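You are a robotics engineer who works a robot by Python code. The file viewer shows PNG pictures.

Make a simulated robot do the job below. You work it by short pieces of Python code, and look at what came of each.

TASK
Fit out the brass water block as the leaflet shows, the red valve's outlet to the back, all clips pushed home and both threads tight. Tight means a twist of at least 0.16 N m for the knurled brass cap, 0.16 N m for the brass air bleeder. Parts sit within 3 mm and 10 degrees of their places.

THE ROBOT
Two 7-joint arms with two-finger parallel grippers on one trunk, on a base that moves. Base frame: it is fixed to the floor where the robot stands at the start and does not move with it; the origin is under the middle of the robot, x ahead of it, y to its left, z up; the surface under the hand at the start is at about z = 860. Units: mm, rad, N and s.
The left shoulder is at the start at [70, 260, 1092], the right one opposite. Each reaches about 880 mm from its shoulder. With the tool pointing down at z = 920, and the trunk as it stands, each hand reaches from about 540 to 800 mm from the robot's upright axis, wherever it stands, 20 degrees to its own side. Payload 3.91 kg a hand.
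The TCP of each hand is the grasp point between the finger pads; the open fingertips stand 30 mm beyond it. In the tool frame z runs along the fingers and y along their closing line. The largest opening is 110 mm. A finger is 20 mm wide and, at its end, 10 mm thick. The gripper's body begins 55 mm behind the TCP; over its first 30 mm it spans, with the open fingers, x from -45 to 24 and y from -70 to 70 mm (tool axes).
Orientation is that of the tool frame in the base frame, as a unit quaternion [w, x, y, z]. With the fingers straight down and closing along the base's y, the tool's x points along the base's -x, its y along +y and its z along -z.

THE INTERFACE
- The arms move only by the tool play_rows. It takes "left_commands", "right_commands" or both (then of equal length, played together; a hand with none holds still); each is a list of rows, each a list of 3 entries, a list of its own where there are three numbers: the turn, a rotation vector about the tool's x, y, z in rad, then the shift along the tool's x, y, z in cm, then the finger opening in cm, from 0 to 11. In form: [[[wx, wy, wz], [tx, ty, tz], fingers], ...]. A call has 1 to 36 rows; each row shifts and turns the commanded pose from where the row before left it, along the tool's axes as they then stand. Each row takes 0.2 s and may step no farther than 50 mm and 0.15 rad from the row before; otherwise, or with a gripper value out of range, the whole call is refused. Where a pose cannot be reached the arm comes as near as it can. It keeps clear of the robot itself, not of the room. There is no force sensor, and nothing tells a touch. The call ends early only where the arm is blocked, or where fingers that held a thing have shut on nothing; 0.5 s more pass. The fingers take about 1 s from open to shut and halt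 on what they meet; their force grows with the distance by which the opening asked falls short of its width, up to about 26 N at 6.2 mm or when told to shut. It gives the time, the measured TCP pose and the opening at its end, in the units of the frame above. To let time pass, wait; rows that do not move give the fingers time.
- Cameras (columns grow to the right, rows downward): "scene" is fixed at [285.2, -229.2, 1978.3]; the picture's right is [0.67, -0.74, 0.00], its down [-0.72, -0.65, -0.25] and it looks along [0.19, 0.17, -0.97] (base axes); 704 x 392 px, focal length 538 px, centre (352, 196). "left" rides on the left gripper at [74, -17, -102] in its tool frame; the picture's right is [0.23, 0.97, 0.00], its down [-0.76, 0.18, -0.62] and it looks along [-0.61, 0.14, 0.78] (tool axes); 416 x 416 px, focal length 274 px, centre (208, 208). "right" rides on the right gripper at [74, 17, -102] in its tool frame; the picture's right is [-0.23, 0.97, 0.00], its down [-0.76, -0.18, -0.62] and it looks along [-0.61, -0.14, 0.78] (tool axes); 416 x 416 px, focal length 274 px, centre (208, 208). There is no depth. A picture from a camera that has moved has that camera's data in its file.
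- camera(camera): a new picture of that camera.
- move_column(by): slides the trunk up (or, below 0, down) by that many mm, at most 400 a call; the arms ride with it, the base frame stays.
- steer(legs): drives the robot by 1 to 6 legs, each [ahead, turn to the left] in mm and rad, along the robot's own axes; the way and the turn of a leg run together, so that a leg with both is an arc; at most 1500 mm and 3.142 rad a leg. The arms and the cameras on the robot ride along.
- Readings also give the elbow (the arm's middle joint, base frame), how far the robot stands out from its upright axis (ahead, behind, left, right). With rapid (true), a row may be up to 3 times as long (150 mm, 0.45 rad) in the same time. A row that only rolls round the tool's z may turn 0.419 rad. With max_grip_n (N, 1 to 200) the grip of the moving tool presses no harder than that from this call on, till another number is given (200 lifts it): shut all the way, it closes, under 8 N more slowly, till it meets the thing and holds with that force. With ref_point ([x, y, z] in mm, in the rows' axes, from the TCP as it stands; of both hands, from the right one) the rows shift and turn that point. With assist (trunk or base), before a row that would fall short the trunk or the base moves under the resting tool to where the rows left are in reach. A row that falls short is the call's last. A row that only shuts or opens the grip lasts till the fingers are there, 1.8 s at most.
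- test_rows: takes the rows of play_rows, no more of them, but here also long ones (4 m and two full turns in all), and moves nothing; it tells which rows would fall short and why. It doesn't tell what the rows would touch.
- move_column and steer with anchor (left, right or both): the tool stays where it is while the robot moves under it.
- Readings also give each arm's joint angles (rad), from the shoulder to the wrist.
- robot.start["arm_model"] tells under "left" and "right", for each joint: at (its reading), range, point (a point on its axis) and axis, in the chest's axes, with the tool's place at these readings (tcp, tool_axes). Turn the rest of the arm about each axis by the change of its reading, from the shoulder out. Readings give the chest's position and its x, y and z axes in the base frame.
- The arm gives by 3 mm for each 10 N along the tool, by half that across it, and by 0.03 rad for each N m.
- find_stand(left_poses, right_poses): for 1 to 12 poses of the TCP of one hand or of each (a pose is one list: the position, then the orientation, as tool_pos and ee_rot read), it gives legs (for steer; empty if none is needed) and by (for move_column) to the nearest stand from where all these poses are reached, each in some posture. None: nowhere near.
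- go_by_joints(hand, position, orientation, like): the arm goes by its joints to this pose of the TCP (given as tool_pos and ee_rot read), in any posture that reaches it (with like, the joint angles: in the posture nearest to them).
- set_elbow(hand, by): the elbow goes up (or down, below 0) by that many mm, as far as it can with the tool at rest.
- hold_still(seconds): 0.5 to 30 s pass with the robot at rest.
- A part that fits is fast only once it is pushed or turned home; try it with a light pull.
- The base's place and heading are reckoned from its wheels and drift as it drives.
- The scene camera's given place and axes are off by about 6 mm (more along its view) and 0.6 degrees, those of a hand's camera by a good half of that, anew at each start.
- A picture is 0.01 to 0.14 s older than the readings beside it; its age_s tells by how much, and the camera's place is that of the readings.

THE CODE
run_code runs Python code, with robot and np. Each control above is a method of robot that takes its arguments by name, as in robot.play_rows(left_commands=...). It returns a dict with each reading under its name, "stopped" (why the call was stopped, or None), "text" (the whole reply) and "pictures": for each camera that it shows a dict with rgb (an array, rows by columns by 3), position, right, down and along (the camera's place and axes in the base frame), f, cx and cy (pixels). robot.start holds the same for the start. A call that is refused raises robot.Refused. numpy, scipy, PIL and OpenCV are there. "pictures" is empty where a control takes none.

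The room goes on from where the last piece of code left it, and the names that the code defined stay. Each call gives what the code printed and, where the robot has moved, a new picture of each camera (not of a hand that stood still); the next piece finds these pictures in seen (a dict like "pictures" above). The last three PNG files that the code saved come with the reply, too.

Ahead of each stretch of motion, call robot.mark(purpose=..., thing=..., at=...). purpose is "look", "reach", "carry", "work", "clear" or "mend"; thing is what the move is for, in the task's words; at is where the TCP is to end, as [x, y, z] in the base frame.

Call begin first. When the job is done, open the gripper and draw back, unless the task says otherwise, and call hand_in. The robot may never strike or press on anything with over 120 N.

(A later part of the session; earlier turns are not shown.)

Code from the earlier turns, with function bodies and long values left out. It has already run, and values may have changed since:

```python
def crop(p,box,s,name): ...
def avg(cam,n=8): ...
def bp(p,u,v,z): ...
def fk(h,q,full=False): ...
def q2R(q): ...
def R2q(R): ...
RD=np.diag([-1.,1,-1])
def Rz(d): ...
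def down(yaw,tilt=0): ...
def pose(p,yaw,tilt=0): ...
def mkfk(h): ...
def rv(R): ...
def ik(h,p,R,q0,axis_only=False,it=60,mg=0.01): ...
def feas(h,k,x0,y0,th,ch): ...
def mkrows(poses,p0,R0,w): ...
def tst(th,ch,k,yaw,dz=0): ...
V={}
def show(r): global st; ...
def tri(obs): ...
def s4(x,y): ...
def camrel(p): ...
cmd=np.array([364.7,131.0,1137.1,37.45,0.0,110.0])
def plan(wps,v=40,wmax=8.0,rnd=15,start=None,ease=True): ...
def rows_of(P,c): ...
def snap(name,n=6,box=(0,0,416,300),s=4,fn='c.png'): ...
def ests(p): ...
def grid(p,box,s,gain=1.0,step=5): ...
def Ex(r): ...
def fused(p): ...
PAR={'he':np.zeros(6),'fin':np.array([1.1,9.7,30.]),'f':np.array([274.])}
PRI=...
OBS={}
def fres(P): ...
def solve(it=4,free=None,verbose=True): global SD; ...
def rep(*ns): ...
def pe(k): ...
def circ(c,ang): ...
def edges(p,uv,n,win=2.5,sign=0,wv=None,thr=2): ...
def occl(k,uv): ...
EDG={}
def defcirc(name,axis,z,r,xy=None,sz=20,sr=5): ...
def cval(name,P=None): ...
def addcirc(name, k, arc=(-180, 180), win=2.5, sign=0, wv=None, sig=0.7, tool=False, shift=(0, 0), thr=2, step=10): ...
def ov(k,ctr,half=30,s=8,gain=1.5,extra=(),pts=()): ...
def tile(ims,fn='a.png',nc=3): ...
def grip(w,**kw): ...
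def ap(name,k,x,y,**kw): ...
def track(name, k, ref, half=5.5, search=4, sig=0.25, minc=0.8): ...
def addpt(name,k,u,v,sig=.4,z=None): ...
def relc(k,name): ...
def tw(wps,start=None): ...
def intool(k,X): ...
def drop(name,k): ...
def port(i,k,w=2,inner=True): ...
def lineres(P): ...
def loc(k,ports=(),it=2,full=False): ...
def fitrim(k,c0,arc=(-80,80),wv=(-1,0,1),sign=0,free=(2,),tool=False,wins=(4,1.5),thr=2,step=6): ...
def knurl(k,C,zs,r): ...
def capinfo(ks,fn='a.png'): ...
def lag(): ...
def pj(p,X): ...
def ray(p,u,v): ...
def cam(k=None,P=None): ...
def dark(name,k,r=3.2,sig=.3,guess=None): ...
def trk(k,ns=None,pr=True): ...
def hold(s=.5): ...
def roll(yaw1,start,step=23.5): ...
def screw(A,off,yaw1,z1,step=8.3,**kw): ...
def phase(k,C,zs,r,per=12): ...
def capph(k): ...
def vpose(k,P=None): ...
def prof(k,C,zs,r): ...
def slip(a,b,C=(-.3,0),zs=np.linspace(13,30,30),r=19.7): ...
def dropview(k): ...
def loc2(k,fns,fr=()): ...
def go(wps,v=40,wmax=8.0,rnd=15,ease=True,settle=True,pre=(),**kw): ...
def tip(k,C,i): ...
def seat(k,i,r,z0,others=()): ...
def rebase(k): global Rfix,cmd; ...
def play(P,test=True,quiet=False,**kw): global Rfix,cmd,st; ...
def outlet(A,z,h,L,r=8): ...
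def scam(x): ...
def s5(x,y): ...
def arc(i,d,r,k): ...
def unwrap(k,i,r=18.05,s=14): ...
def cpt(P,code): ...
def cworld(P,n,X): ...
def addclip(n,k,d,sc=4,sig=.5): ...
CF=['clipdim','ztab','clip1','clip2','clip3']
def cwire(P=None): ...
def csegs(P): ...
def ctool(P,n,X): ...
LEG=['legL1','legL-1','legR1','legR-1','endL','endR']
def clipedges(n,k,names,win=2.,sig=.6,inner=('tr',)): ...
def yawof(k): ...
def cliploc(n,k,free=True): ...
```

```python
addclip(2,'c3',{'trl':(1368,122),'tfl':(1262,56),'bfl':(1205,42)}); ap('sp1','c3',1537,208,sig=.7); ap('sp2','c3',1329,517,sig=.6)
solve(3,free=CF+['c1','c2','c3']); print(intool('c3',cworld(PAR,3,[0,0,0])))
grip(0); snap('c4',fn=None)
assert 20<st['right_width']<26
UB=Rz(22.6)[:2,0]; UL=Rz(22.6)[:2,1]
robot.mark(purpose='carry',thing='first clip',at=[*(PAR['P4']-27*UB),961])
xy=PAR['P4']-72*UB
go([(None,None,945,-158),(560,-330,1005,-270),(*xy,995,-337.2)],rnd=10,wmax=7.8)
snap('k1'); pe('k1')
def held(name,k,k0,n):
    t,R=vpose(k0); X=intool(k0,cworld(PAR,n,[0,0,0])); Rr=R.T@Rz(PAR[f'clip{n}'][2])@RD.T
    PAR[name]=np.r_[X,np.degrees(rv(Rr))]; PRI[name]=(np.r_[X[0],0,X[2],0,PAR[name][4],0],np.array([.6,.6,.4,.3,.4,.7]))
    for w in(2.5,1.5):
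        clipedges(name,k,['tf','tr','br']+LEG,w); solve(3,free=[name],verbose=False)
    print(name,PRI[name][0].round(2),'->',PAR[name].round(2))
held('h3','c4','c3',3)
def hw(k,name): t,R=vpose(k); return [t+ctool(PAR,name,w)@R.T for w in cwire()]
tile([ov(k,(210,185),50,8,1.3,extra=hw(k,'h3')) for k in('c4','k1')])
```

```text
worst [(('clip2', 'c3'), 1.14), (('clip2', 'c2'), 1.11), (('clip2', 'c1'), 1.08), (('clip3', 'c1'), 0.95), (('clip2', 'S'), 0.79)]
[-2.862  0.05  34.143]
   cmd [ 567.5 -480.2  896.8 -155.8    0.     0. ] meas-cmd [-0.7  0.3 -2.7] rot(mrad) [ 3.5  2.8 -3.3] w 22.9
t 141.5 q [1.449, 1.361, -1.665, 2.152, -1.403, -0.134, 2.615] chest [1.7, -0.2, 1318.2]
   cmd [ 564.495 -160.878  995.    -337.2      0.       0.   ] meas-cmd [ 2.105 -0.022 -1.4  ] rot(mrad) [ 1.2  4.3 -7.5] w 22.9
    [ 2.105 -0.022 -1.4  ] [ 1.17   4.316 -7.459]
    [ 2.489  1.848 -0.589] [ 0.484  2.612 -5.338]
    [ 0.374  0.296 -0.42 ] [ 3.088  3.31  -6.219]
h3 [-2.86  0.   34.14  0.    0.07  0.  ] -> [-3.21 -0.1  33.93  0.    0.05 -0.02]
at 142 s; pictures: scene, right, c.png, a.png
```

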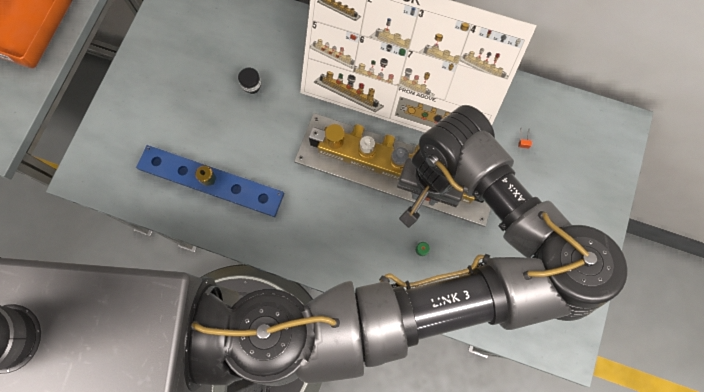

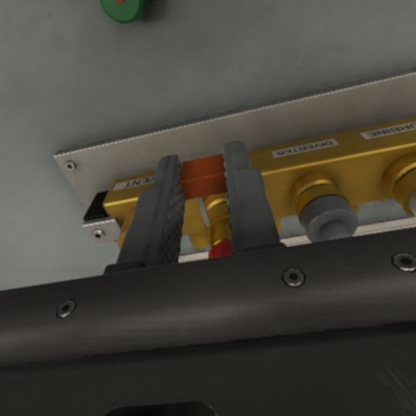

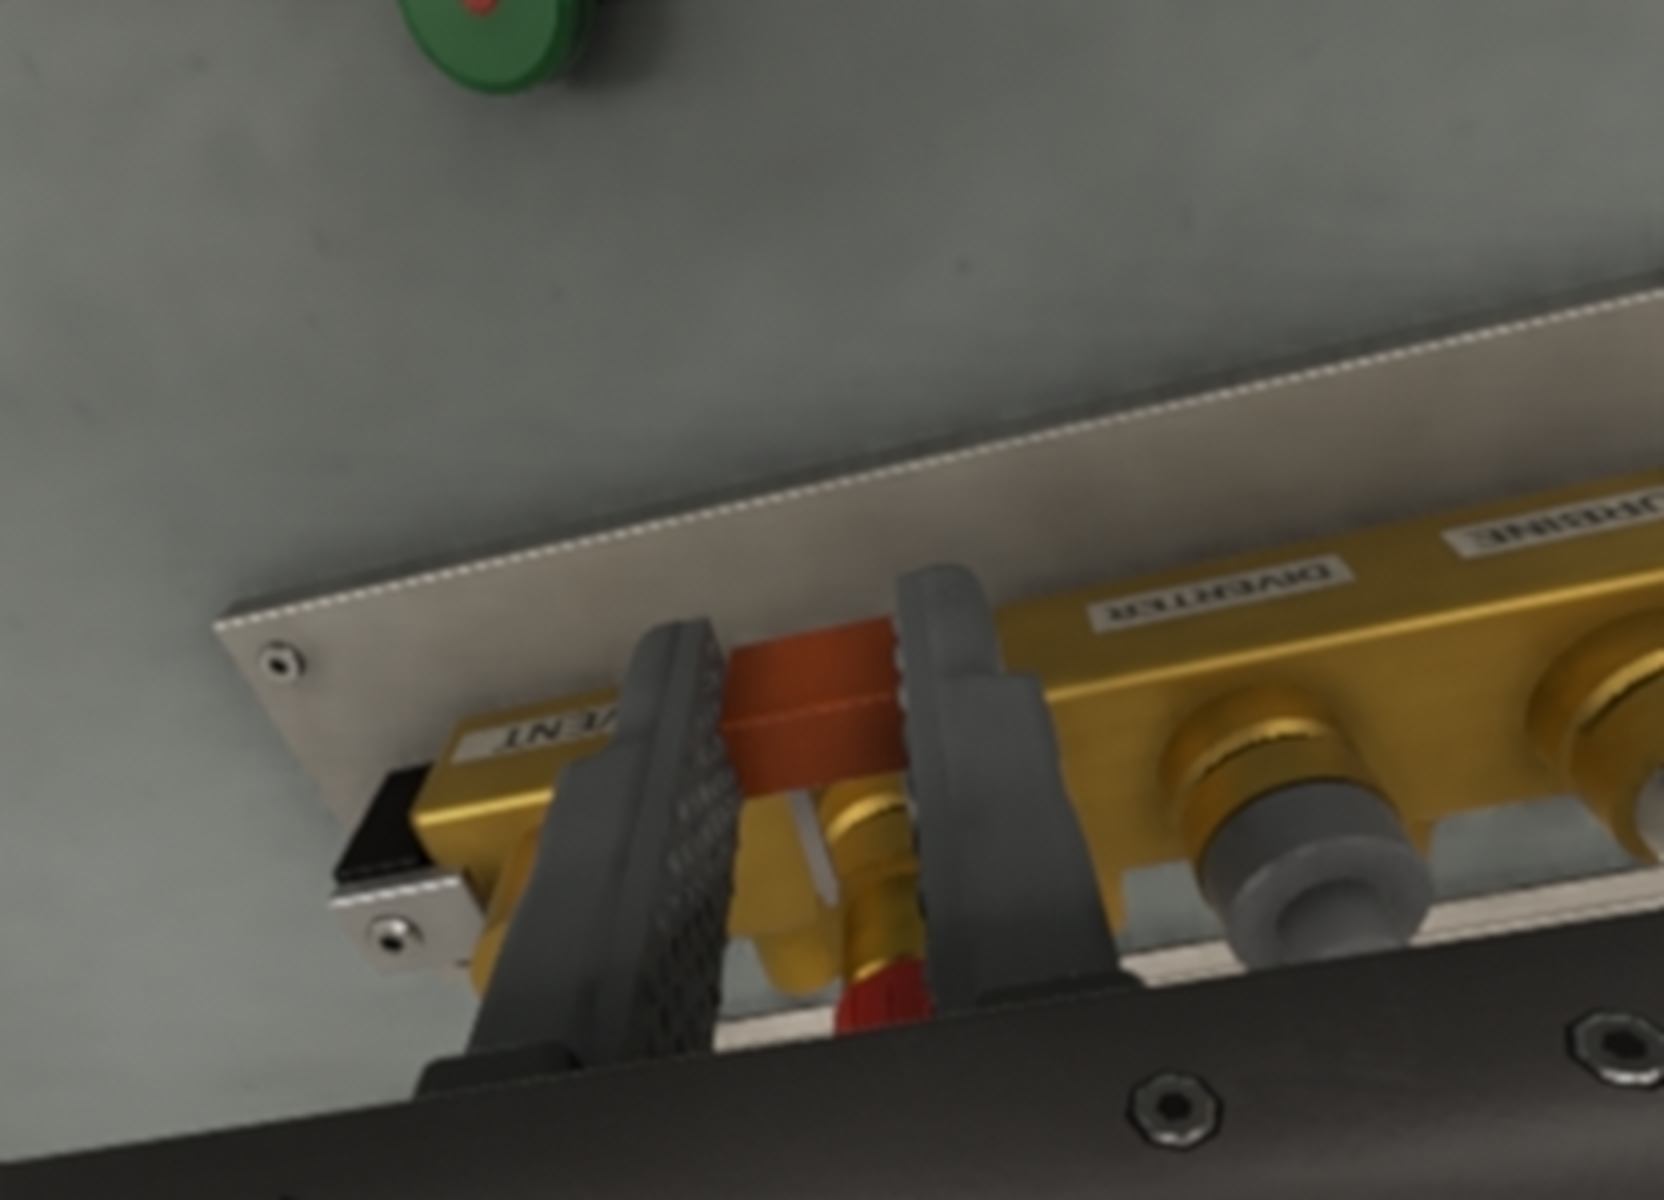

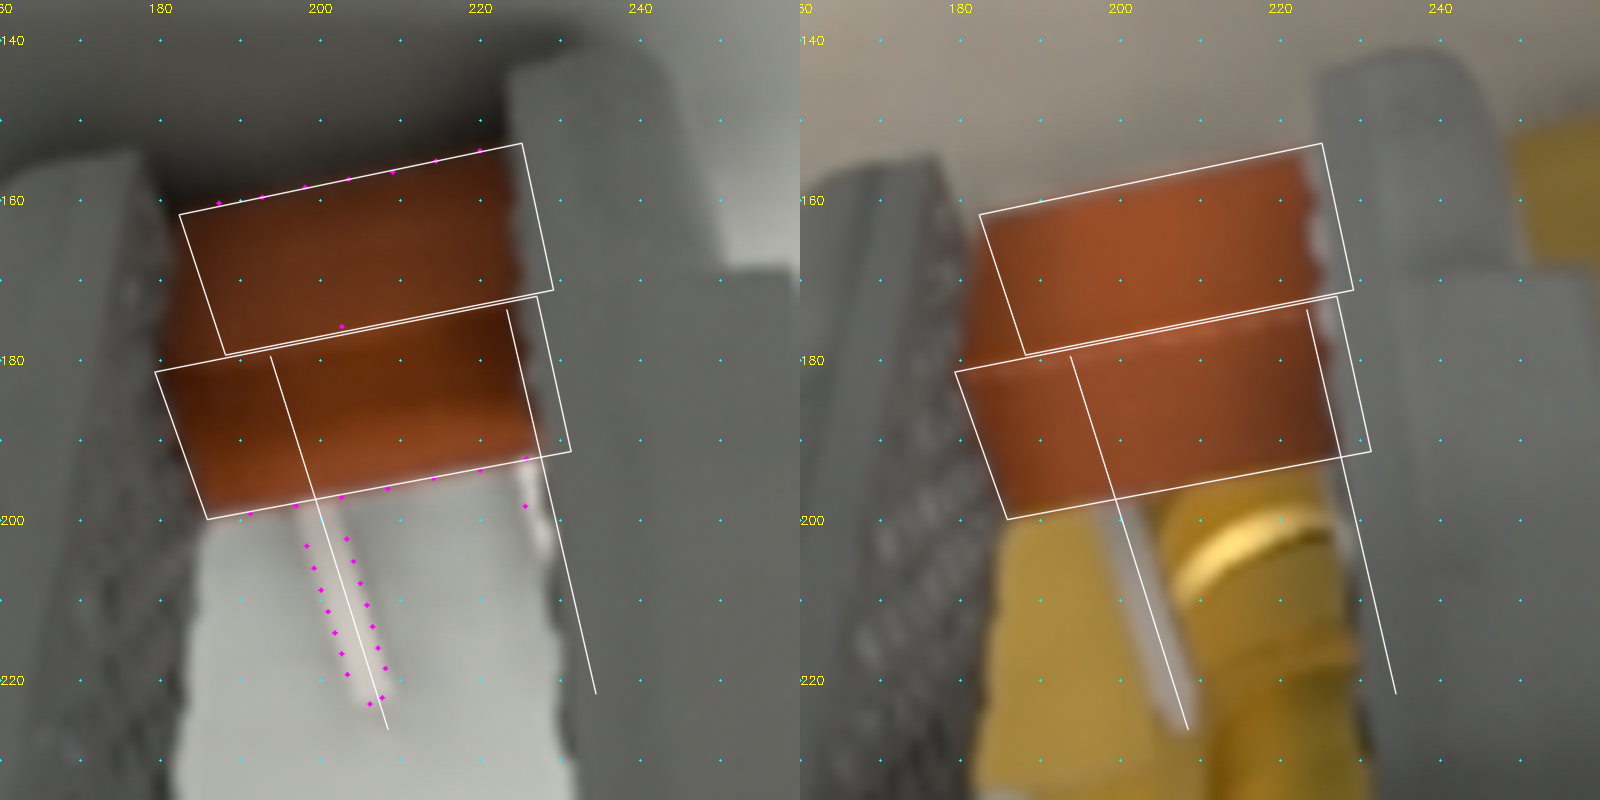

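```python
def symres(P):
    u=P['P4']-P['P1']; u=u/np.linalg.norm(u); o=[]
    for a,b in[('sfl','sfr'),('sbl','sbr'),('clampl','clampr')]:
        d=P[a][:2]-P['P3']; o+=list((P['P3']+d-2*(d@u)*u-P[b][:2])/.35)+[(P[a][2]-P[b][2])/.3]
    return np.array(o)
OBS['sym']=(['P1','P3','P4','sfl','sfr','sbl','sbr','clampl','clampr'],symres)
ap('sfr','k1',278,665); ap('clampr','k1',392,942)
for i in(2,3,4): defcirc(f'slotlo@{i}',f'P{i}',924.9,18.05,sr=.05); defcirc(f'slothi@{i}',f'P{i}',931.4,18.05,sr=.05)
defcirc('g3bot','P3',942.2,17,sz=.7,sr=.3); defcirc('w2bot','P2',942.2,14.55,sz=.7,sr=.3)
solve(2)
def blk(k,w,ps=(2,3,4)):
    for i in ps: addcirc(f'slotlo@{i}',k,(125,235),win=w,sign=-1,thr=5,step=8)
    addcirc('g3bot',k,(115,245),win=w,wv=(0,0,-1),thr=4); addcirc('w2bot',k,(115,245),win=w,wv=(0,0,-1),thr=4)
for w in(2.5,1.5):
    for k,ps in[('v23',(2,)),('v21',(2,)),('v24',(3,)),('v17',(3,)),('w0',(3,)),('v16',(3,)),('v15',(2,3))]:
        for i in ps: addcirc(f'slotlo@{i}',k,(125,235),win=w,sign=-1,thr=5,step=8)
    blk('k1',w); solve(2)
rep('he','f','P2','P3','P4','pout','slotlo','g3bot','sfr','clampr','k1','h3','clipdim','ztab')
def cliprel(k,name,i):
    t,R=vpose(k); u=PAR['P4']-PAR['P1']; hb=np.degrees(np.arctan2(u[1],u[0]))+90; B=Rz(-hb); O=np.r_[PAR[f'P{i}'],PAR['pout'][0]-14]; L=PAR['clipdim'][5]; D=PAR['clipdim'][1]
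    f=lambda X:B@(t+R@ctool(PAR,name,X)-O); a=f([L,0,1.3]); b=f([D/2,0,1.3]); l=f([L,8.5,1.3])-f([L,-8.5,1.3])
    print(k,'tips (back,left,up)',a.round(2),'head face',b.round(2),'yaw err %.2f pitch %.2f roll %.2f'%(np.degrees((a-b)[1]/(L-D/2)),np.degrees((a-b)[2]/(L-D/2)),np.degrees(l[2]/17)),'hb %.2f'%hb,'act-cmd',(t-V[k]['cmd'][:3]).round(2)); return a,b
cliprel('k1','h3',4)
tile([ov('k1',cval(f'slotlo@{i}')[:3],45,6,1.3,extra=[arc(i,d,18.05,'k1') for d in(0,11)]) for i in(4,3,2)])
tile([unwrap('k1',i) for i in(2,3,4)],'b.png',nc=1)
```

```text
worst [(('trayscrew', 'v26'), 1.79), (('bleedtip', 'v1'), 1.45), (('bleedtip', 't1'), 1.25), (('clampl', 'v1'), 1.23), ('pz', 1.2)]
worst [(('trayscrew', 'v26'), 1.79), (('bleedtip', 'v1'), 1.44), (('bleedtip', 't1'), 1.26), (('clampl', 'v1'), 1.23), ('pz', 1.2)]
worst [(('trayscrew', 'v26'), 1.79), (('bleedtip', 'v1'), 1.44), (('bleedtip', 't1'), 1.27), (('clampl', 'v1'), 1.23), (('sbl', 'v1'), 1.2)]
he [-3.    1.71  3.7   3.93 -0.01  0.07] +- [0.29 0.17 0.49 0.73 1.16 0.9 ]
f [274.23   0.28] +- [0.57 0.18]
P2 [577.08  -4.08] +- [0.16 0.16]
P3 [603.98 -68.66] +- [0.18 0.19]
P4 [ 630.93 -133.23] +- [0.23 0.23]
pout [941.76  18.09] +- [0.38 0.03]
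slotlo [924.49  18.05] +- [0.4  0.05]
g3bot [942.62  16.89] +- [0.47 0.24]
sfr [ 637.57 -274.67  873.93] +- [0.45 0.44 0.53]
clampr [ 674.73 -238.54  920.08] +- [0.37 0.4  0.46]
k1 [ 0.32 -0.55 -0.49 -0.03 -0.02 -0.15] +- [0.32 0.34 0.31 1.3  1.44 1.55]
h3 [-3.1  -0.07 34.04 -0.    0.04 -0.01] +- [0.28 0.27 0.36 0.3  0.31 0.47]
clipdim [23.79 11.65 19.52 17.02  1.32 42.47] +- [0.16 0.11 0.21 0.11 0.26 0.28]
ztab [860.34] +- [0.78]
k1 tips (back,left,up) [-24.72  -0.7   33.1 ] head face [-61.37  -0.6   33.22] yaw err -0.16 pitch -0.18 roll 0.16 hb 22.60 act-cmd [ 1.85  0.11 -1.25]
at 142 s; pictures: a.png, b.png
```

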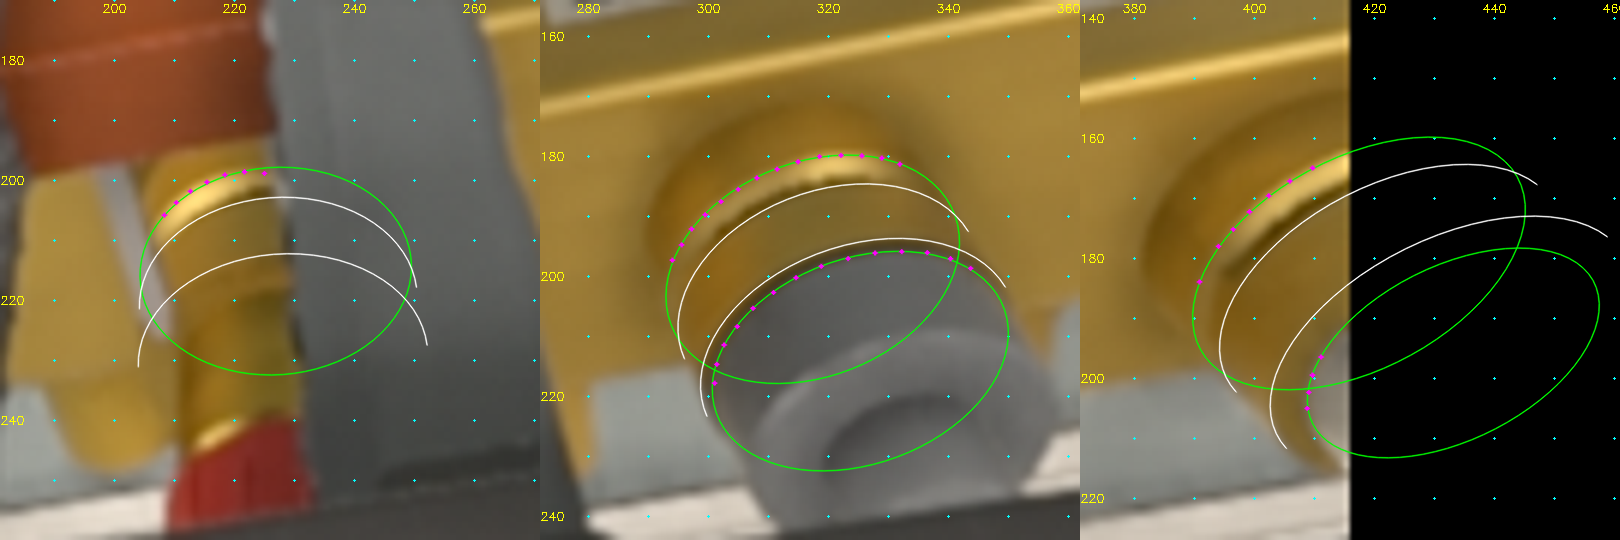

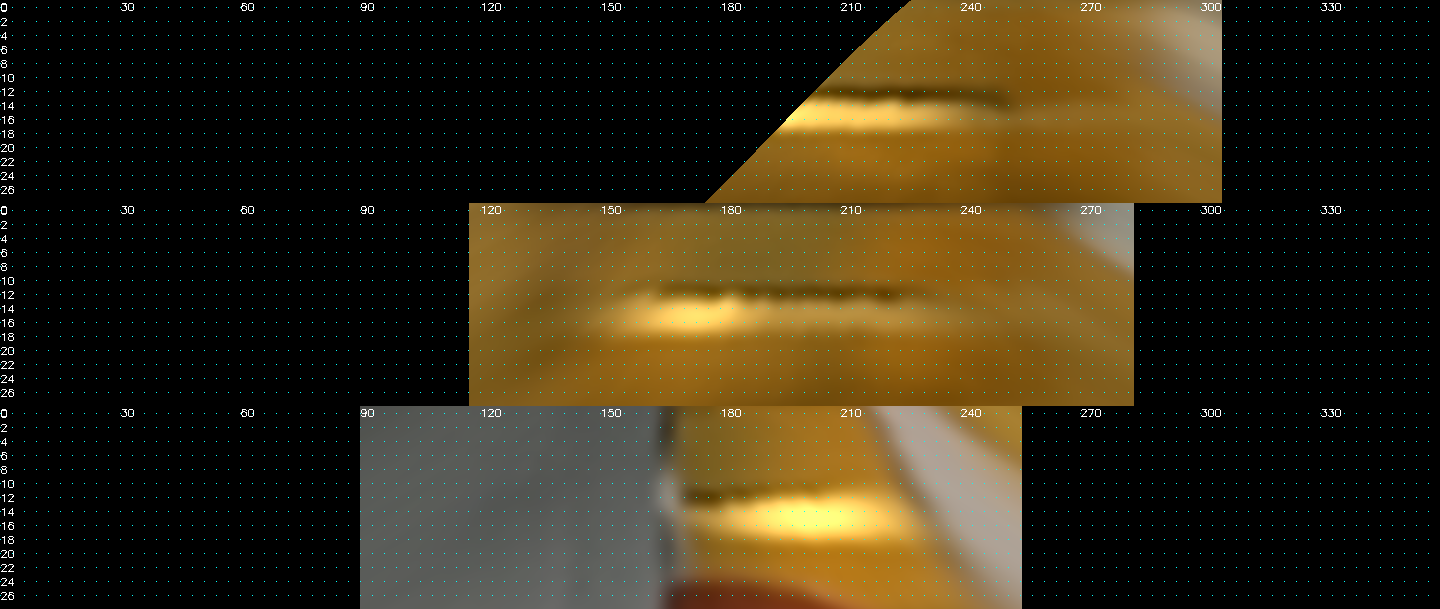

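```python
def shift(db,dl,dz,dyaw=0): return (*(cmd[:2]+db*UB+dl*UL),cmd[2]+dz,cmd[3]+dyaw)
def locb(k,scr=('sfr','clampr','sfl','clampl')):
    loc2(k,[lambda w:blk(k,min(w,3))]+[(lambda n:lambda w:dark(n,k,r=2.7 if n[0]=='s' else 3.2,sig=.4))(n) for n in scr]); print([q[0] for q in OBS if isinstance(q,tuple) and q[1]==k])
go([shift(3.5,.7,-32.9,.1)],v=15)
snap('k2'); locb('k2'); cliprel('k2','h3',4)
tile([ov('k2',cval(f'slotlo@{i}')[:3],45,9,1.3,extra=[arc(i,d,18.05,'k2') for d in(11,)]+hw('k2','h3')[2:]) for i in(4,3)])
```

```text
t 142.7 q [1.428, 1.333, -1.77, 2.091, -1.29, -0.192, 2.566] chest [1.6, -0.1, 1318.2]
   cmd [ 567.458 -158.886  962.1   -337.1      0.       0.   ] meas-cmd [ 0.142 -0.514 -1.3  ] rot(mrad) [ 3.5  2.8 -5.3] w 22.9
k2 TCP [ 568.46 -159.01  961.15] act-cmd [ 1.01 -0.12 -0.95] rot mrad [ 3.  3. -8.]
['slotlo@3', 'slotlo@4', 'g3bot', 'sfr', 'clampr']
k2 tips (back,left,up) [-22.06   0.15   0.55] head face [-58.7    0.24   0.63] yaw err -0.15 pitch -0.13 roll 0.23 hb 22.60 act-cmd [ 1.01 -0.12 -0.95]
at 143 s; pictures: scene, right, c.png, a.png
```

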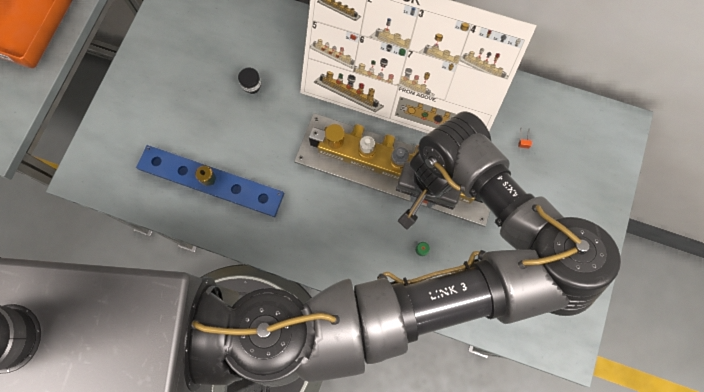

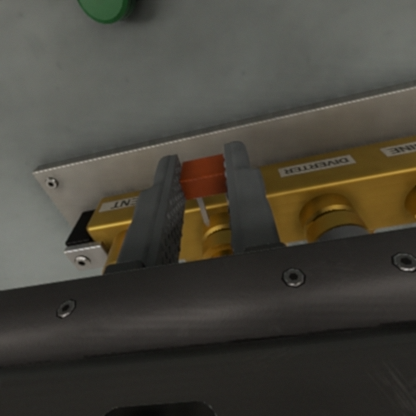

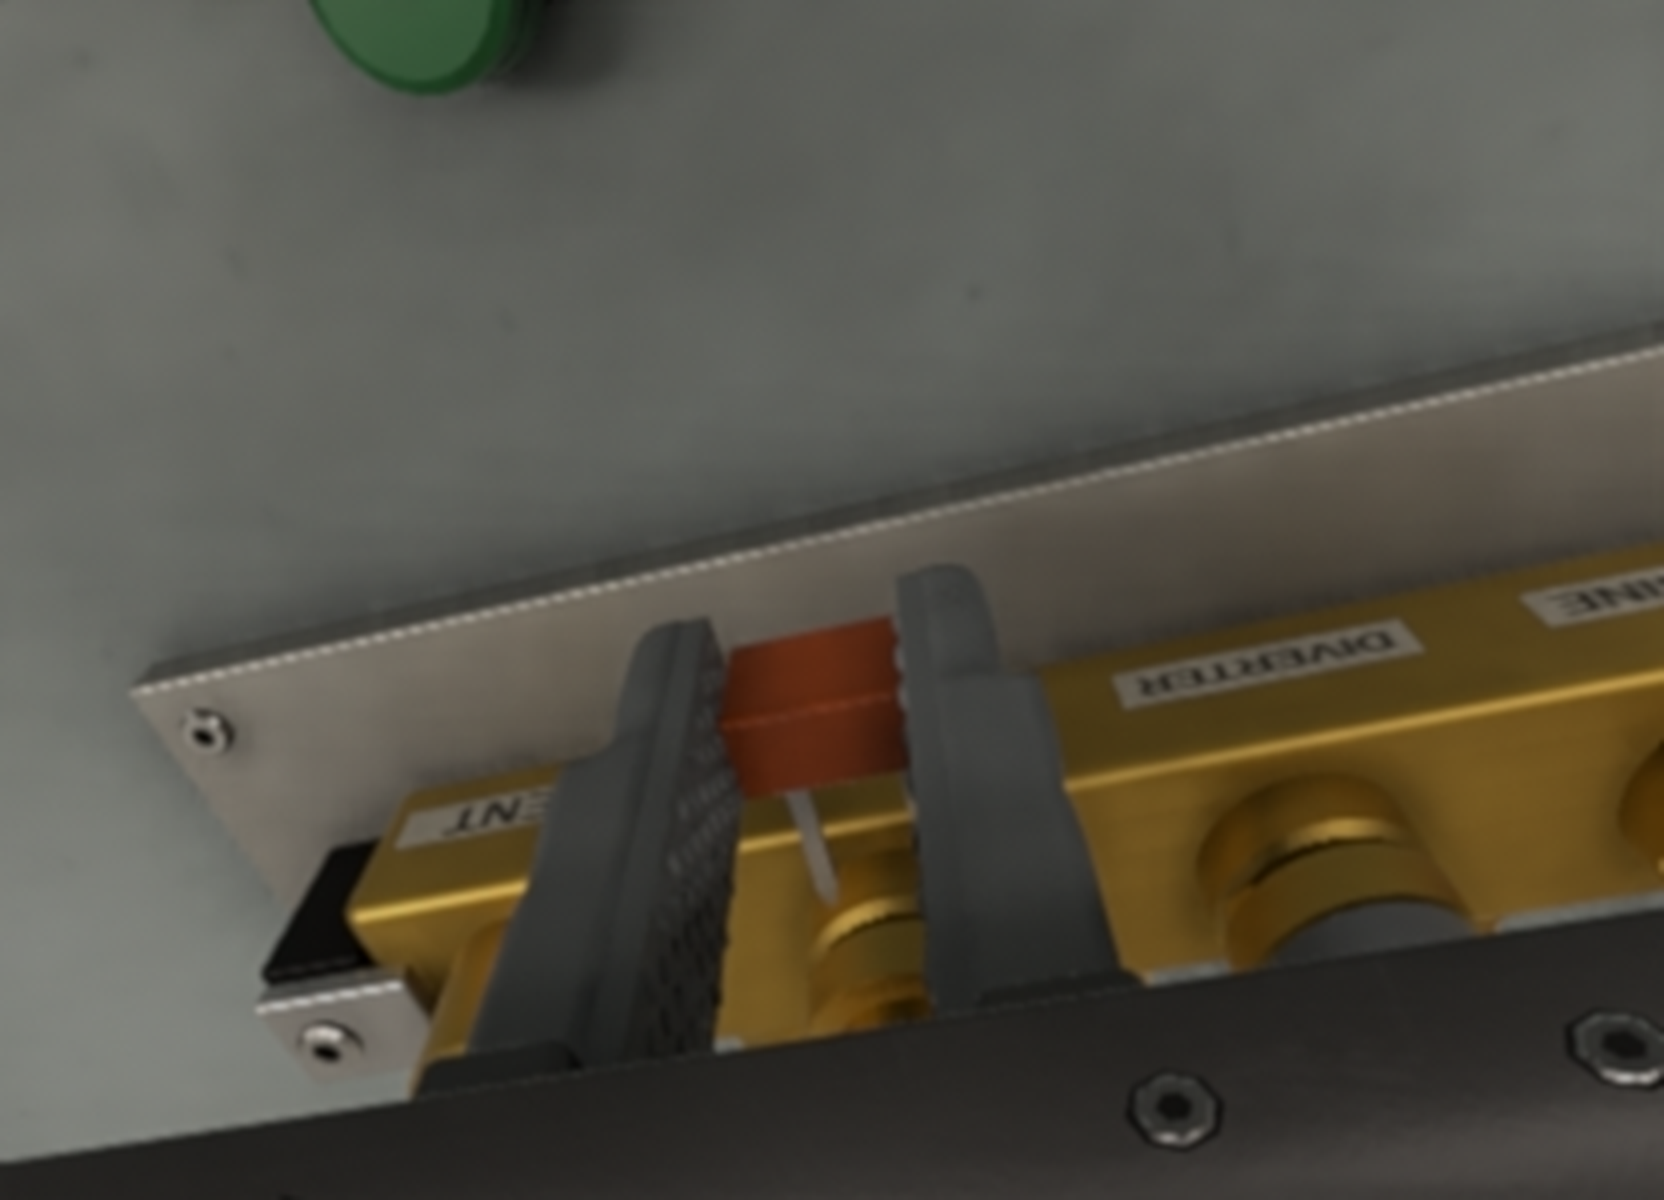

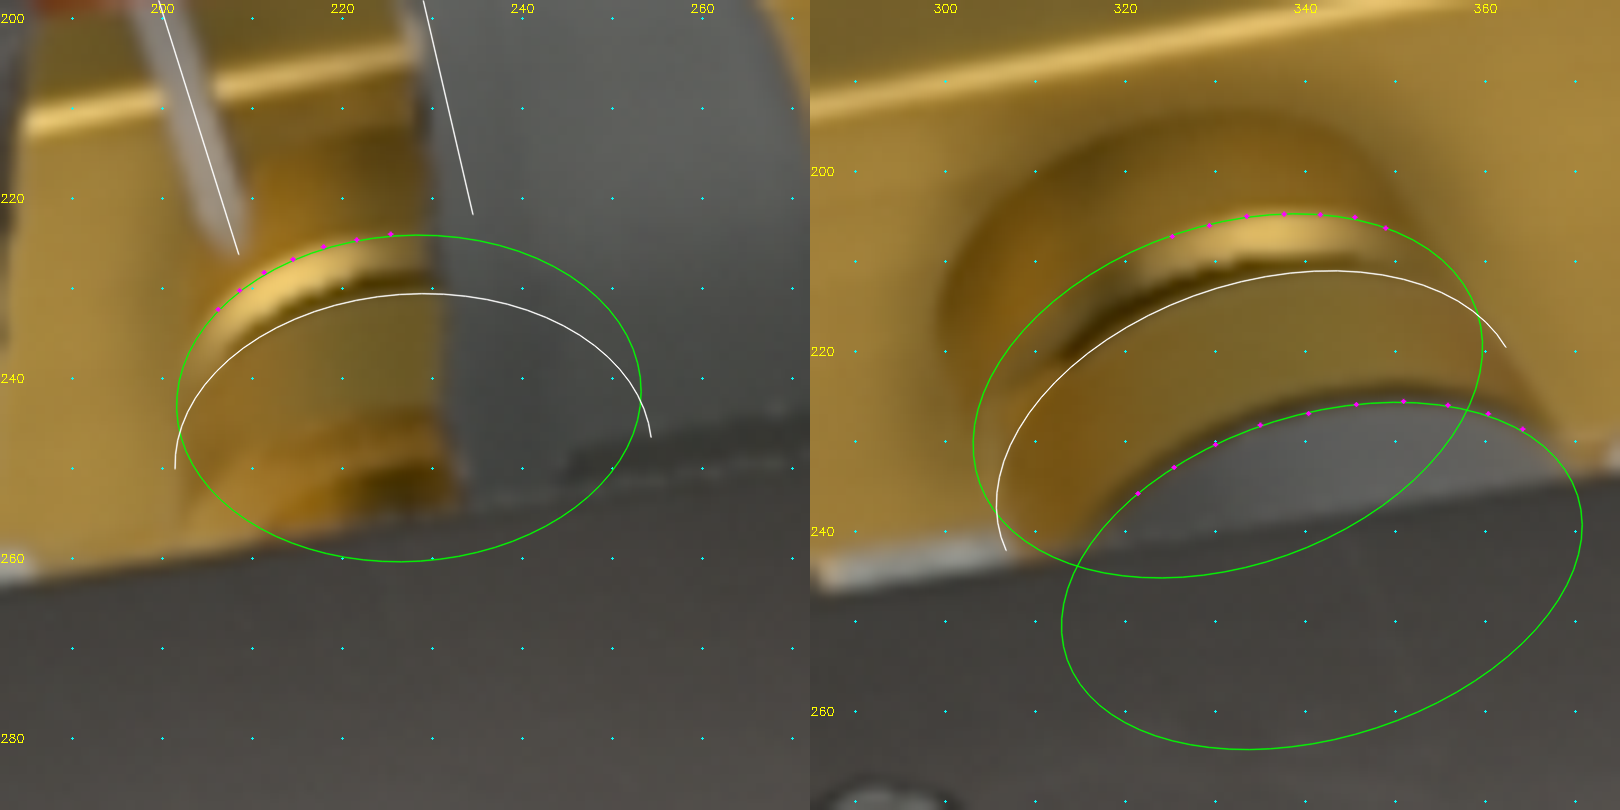

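```python
import inspect
tgt=shift(42,0,-.5)
robot.mark(purpose="work",thing="first orange clip, pushed into port 4",at=[float(x) for x in tgt[:3]])
go([shift(3,-0.1,-.5),shift(16,-.1,-.5)],v=25,rnd=2)
snap('k3'); locb('k3'); cliprel('k3','h3',4); print(lag())
```

```text
t 143.6 q [1.428, 1.309, -1.759, 2.03, -1.29, -0.175, 2.532] chest [1.7, -0.0, 1318.2]
   cmd [ 582.267 -152.83   961.6   -337.1      0.       0.   ] meas-cmd [ 2.333 -0.77  -1.8  ] rot(mrad) [ 3.5  2.8 -5.3] w 22.9
k3 TCP [ 583.39 -152.92  959.69] act-cmd [ 1.13 -0.09 -1.91] rot mrad [ 3.1  3.8 -7.8]
['slotlo@3', 'slotlo@4', 'g3bot', 'sfr', 'clampr']
k3 tips (back,left,up) [-5.96  0.06 -0.95] head face [-42.6    0.14  -0.84] yaw err -0.13 pitch -0.17 roll 0.25 hb 22.60 act-cmd [ 1.13 -0.09 -1.91]
-5.2813501908224305
at 144 s; pictures: scene, right, c.png
```

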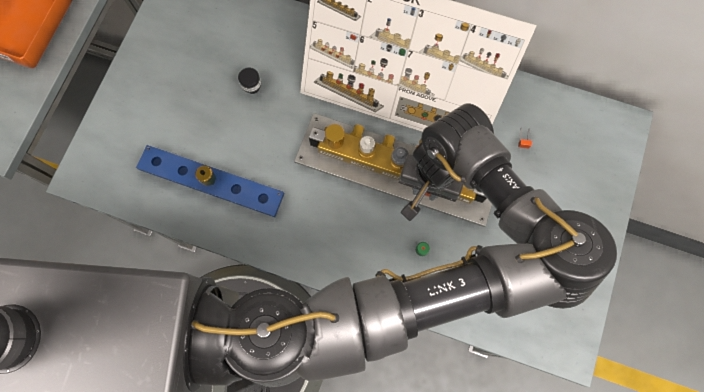

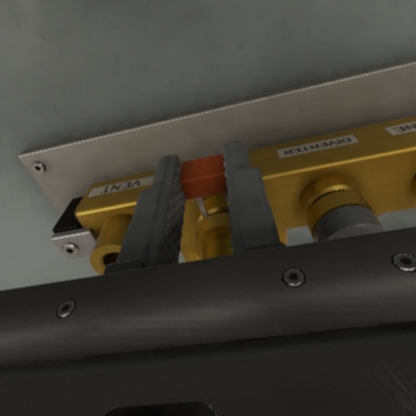

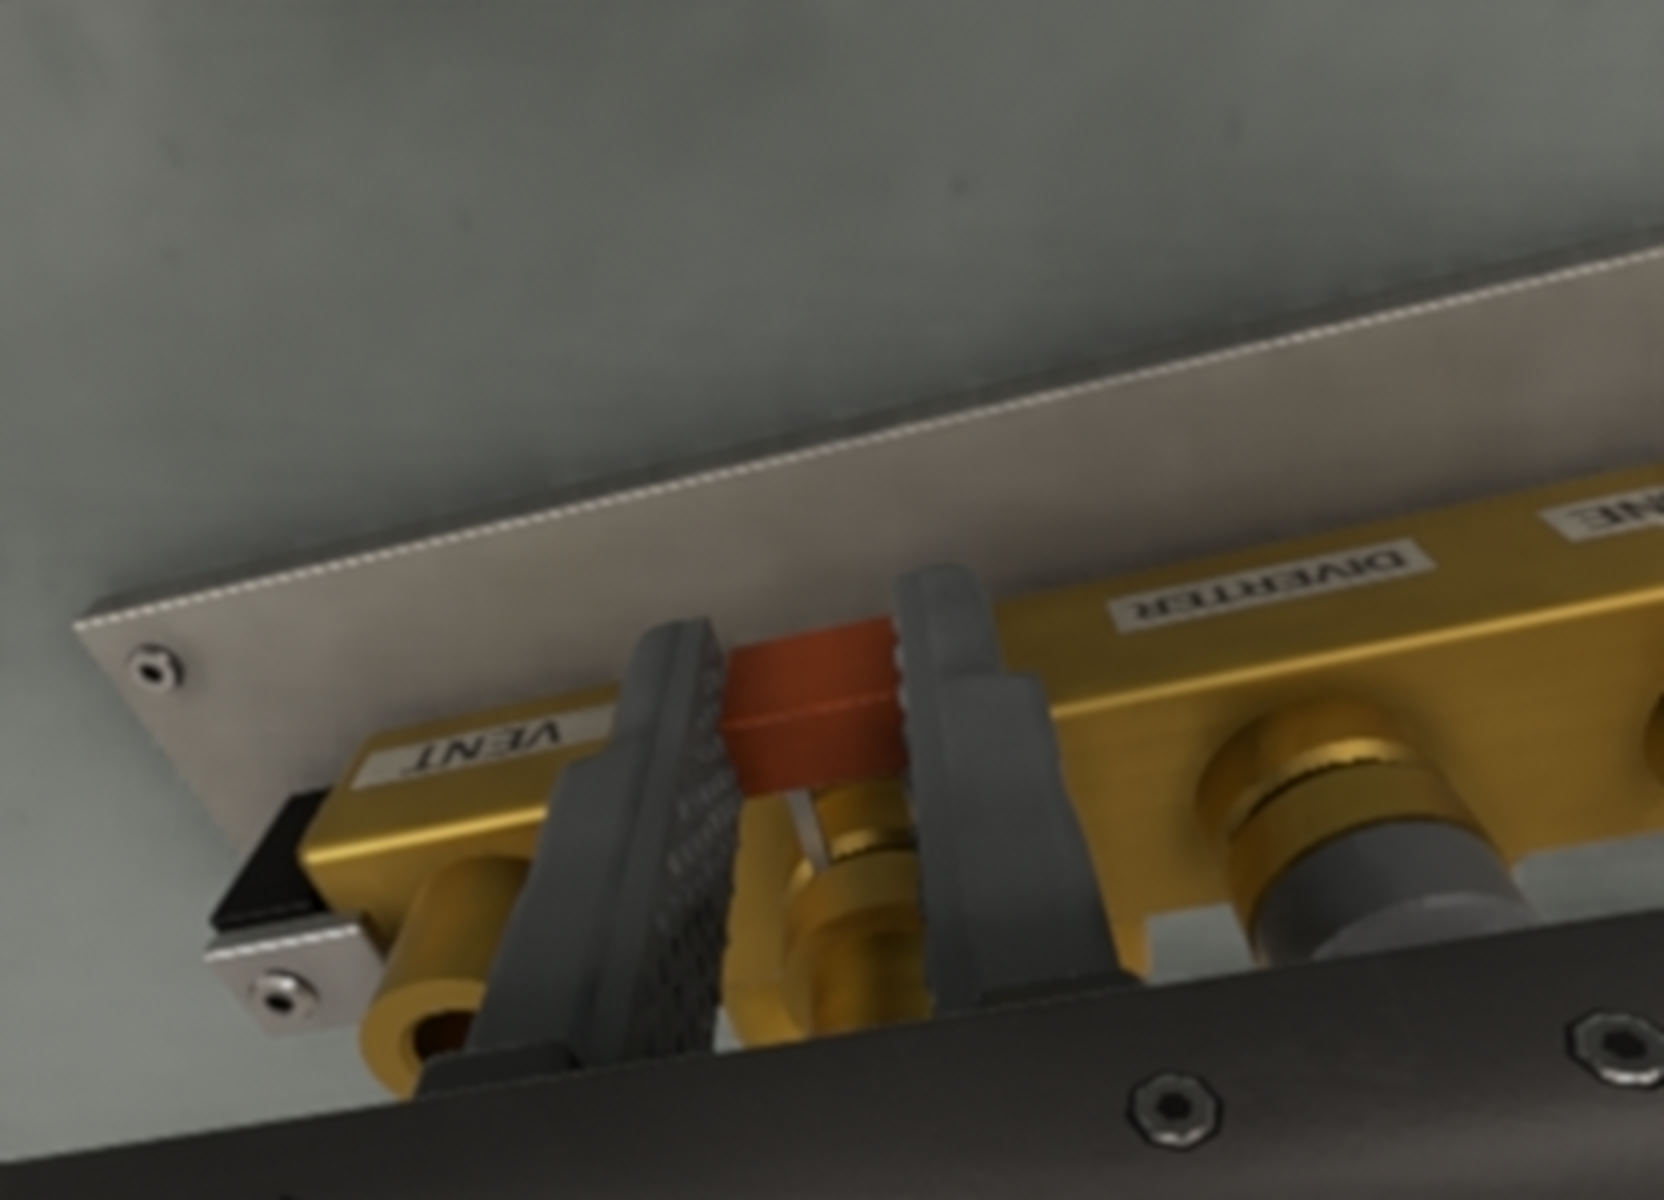

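```python
go([shift(5,0,.6),shift(26.5,0,.6)],v=25,rnd=2)
snap('k4'); locb('k4'); cliprel('k4','h3',4); print(lag())
```

```text
t 144.6 q [1.431, 1.265, -1.745, 1.937, -1.297, -0.143, 2.487] chest [-0.7, -1.3, 1320.3]
   cmd [ 606.732 -142.646  962.2   -337.1      0.       0.   ] meas-cmd [-1.132 -1.654 -2.5  ] rot(mrad) [-0.8  3.9 -7.2] w 22.9
k4 TCP [ 605.7  -143.66  960.07] act-cmd [-1.03 -1.01 -2.13] rot mrad [ 1.4  5.6 -9.3]
['slotlo@3', 'g3bot', 'sfr', 'clampr']
k4 tips (back,left,up) [18.11 -0.06 -0.67] head face [-18.53   0.08  -0.48] yaw err -0.22 pitch -0.30 roll 0.20 hb 22.60 act-cmd [-1.03 -1.01 -2.13]
-7.242209445297318
at 145 s; pictures: scene, right, c.png
```

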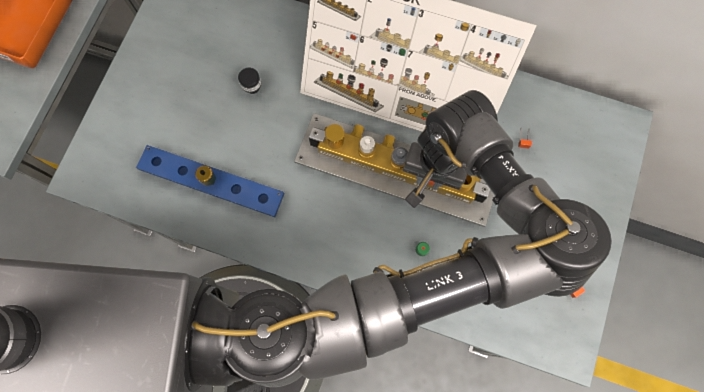

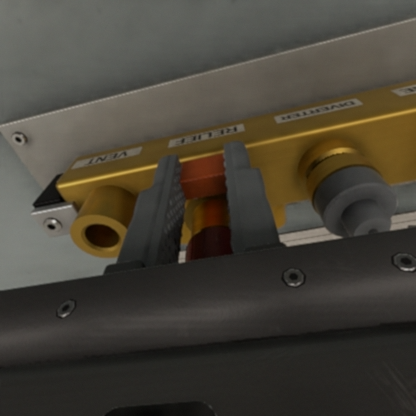

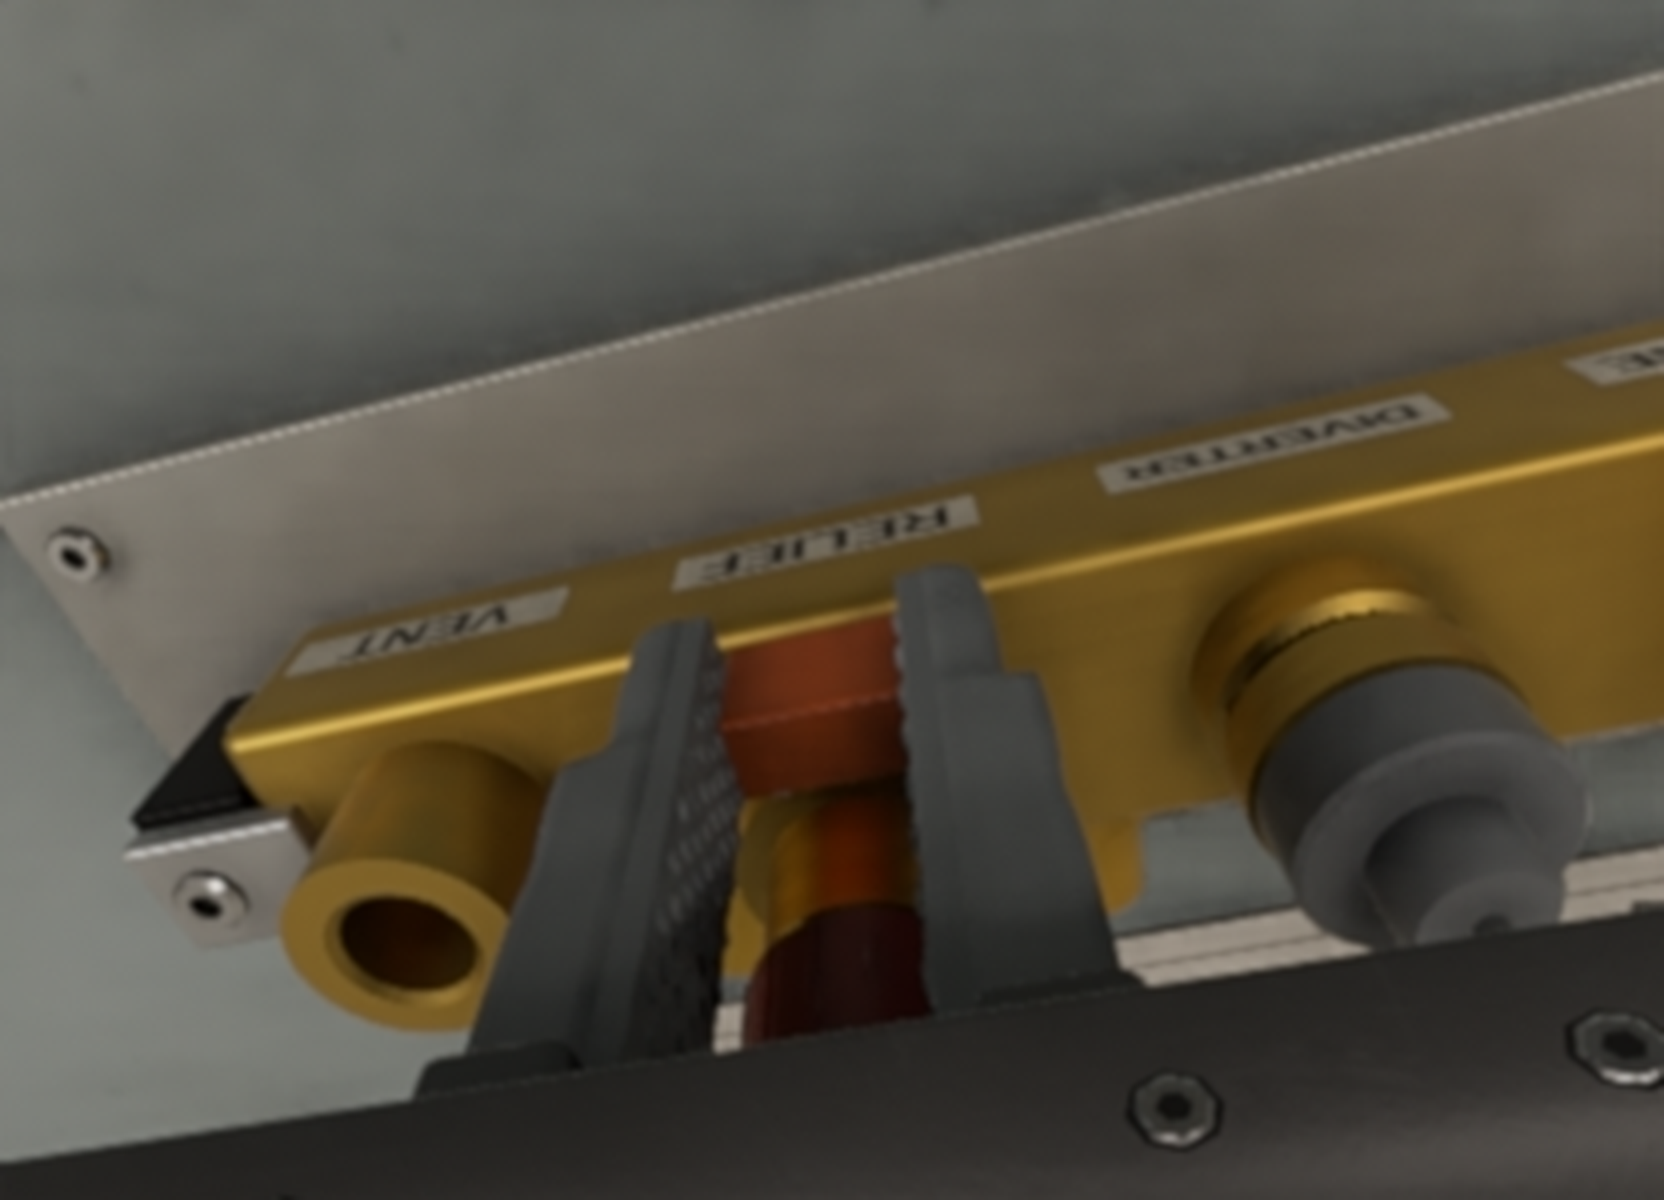

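```python
def inhand(name,k,edges=['tf','tr','br']):
    nm=name+'_'+k; PAR[nm]=PAR[name].copy(); PRI[nm]=(PAR[name].copy(),np.array([2,.1,1,.2,.5,.5]))
    for w in(2.5,1.5):
        clipedges(nm,k,edges,w); solve(3,free=[nm],verbose=False)
    print(k,'in-hand change',(PAR[nm]-PAR[name]).round(2)); return nm
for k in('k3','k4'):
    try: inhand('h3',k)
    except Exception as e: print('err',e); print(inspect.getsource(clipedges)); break
go([shift(1.5,0,0)],v=25,rnd=2)
snap('k5'); locb('k5'); cliprel('k5','h3',4); print(lag())
try: inhand('h3','k5')
except Exception as e: print(e)
```

```text
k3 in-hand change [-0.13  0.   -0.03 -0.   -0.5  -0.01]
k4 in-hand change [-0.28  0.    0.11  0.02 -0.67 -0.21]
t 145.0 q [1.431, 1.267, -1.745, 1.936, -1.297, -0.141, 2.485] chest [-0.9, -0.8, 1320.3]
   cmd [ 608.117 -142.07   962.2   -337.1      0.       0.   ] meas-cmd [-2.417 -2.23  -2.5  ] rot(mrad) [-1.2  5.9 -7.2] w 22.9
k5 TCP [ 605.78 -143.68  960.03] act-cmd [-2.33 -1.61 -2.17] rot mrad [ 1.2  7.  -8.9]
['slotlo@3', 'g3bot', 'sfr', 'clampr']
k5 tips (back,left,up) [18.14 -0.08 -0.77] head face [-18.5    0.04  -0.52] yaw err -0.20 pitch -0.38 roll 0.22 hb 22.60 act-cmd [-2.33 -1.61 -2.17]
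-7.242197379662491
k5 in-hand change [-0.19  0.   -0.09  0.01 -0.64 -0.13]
at 145 s; pictures: scene, c.png
```

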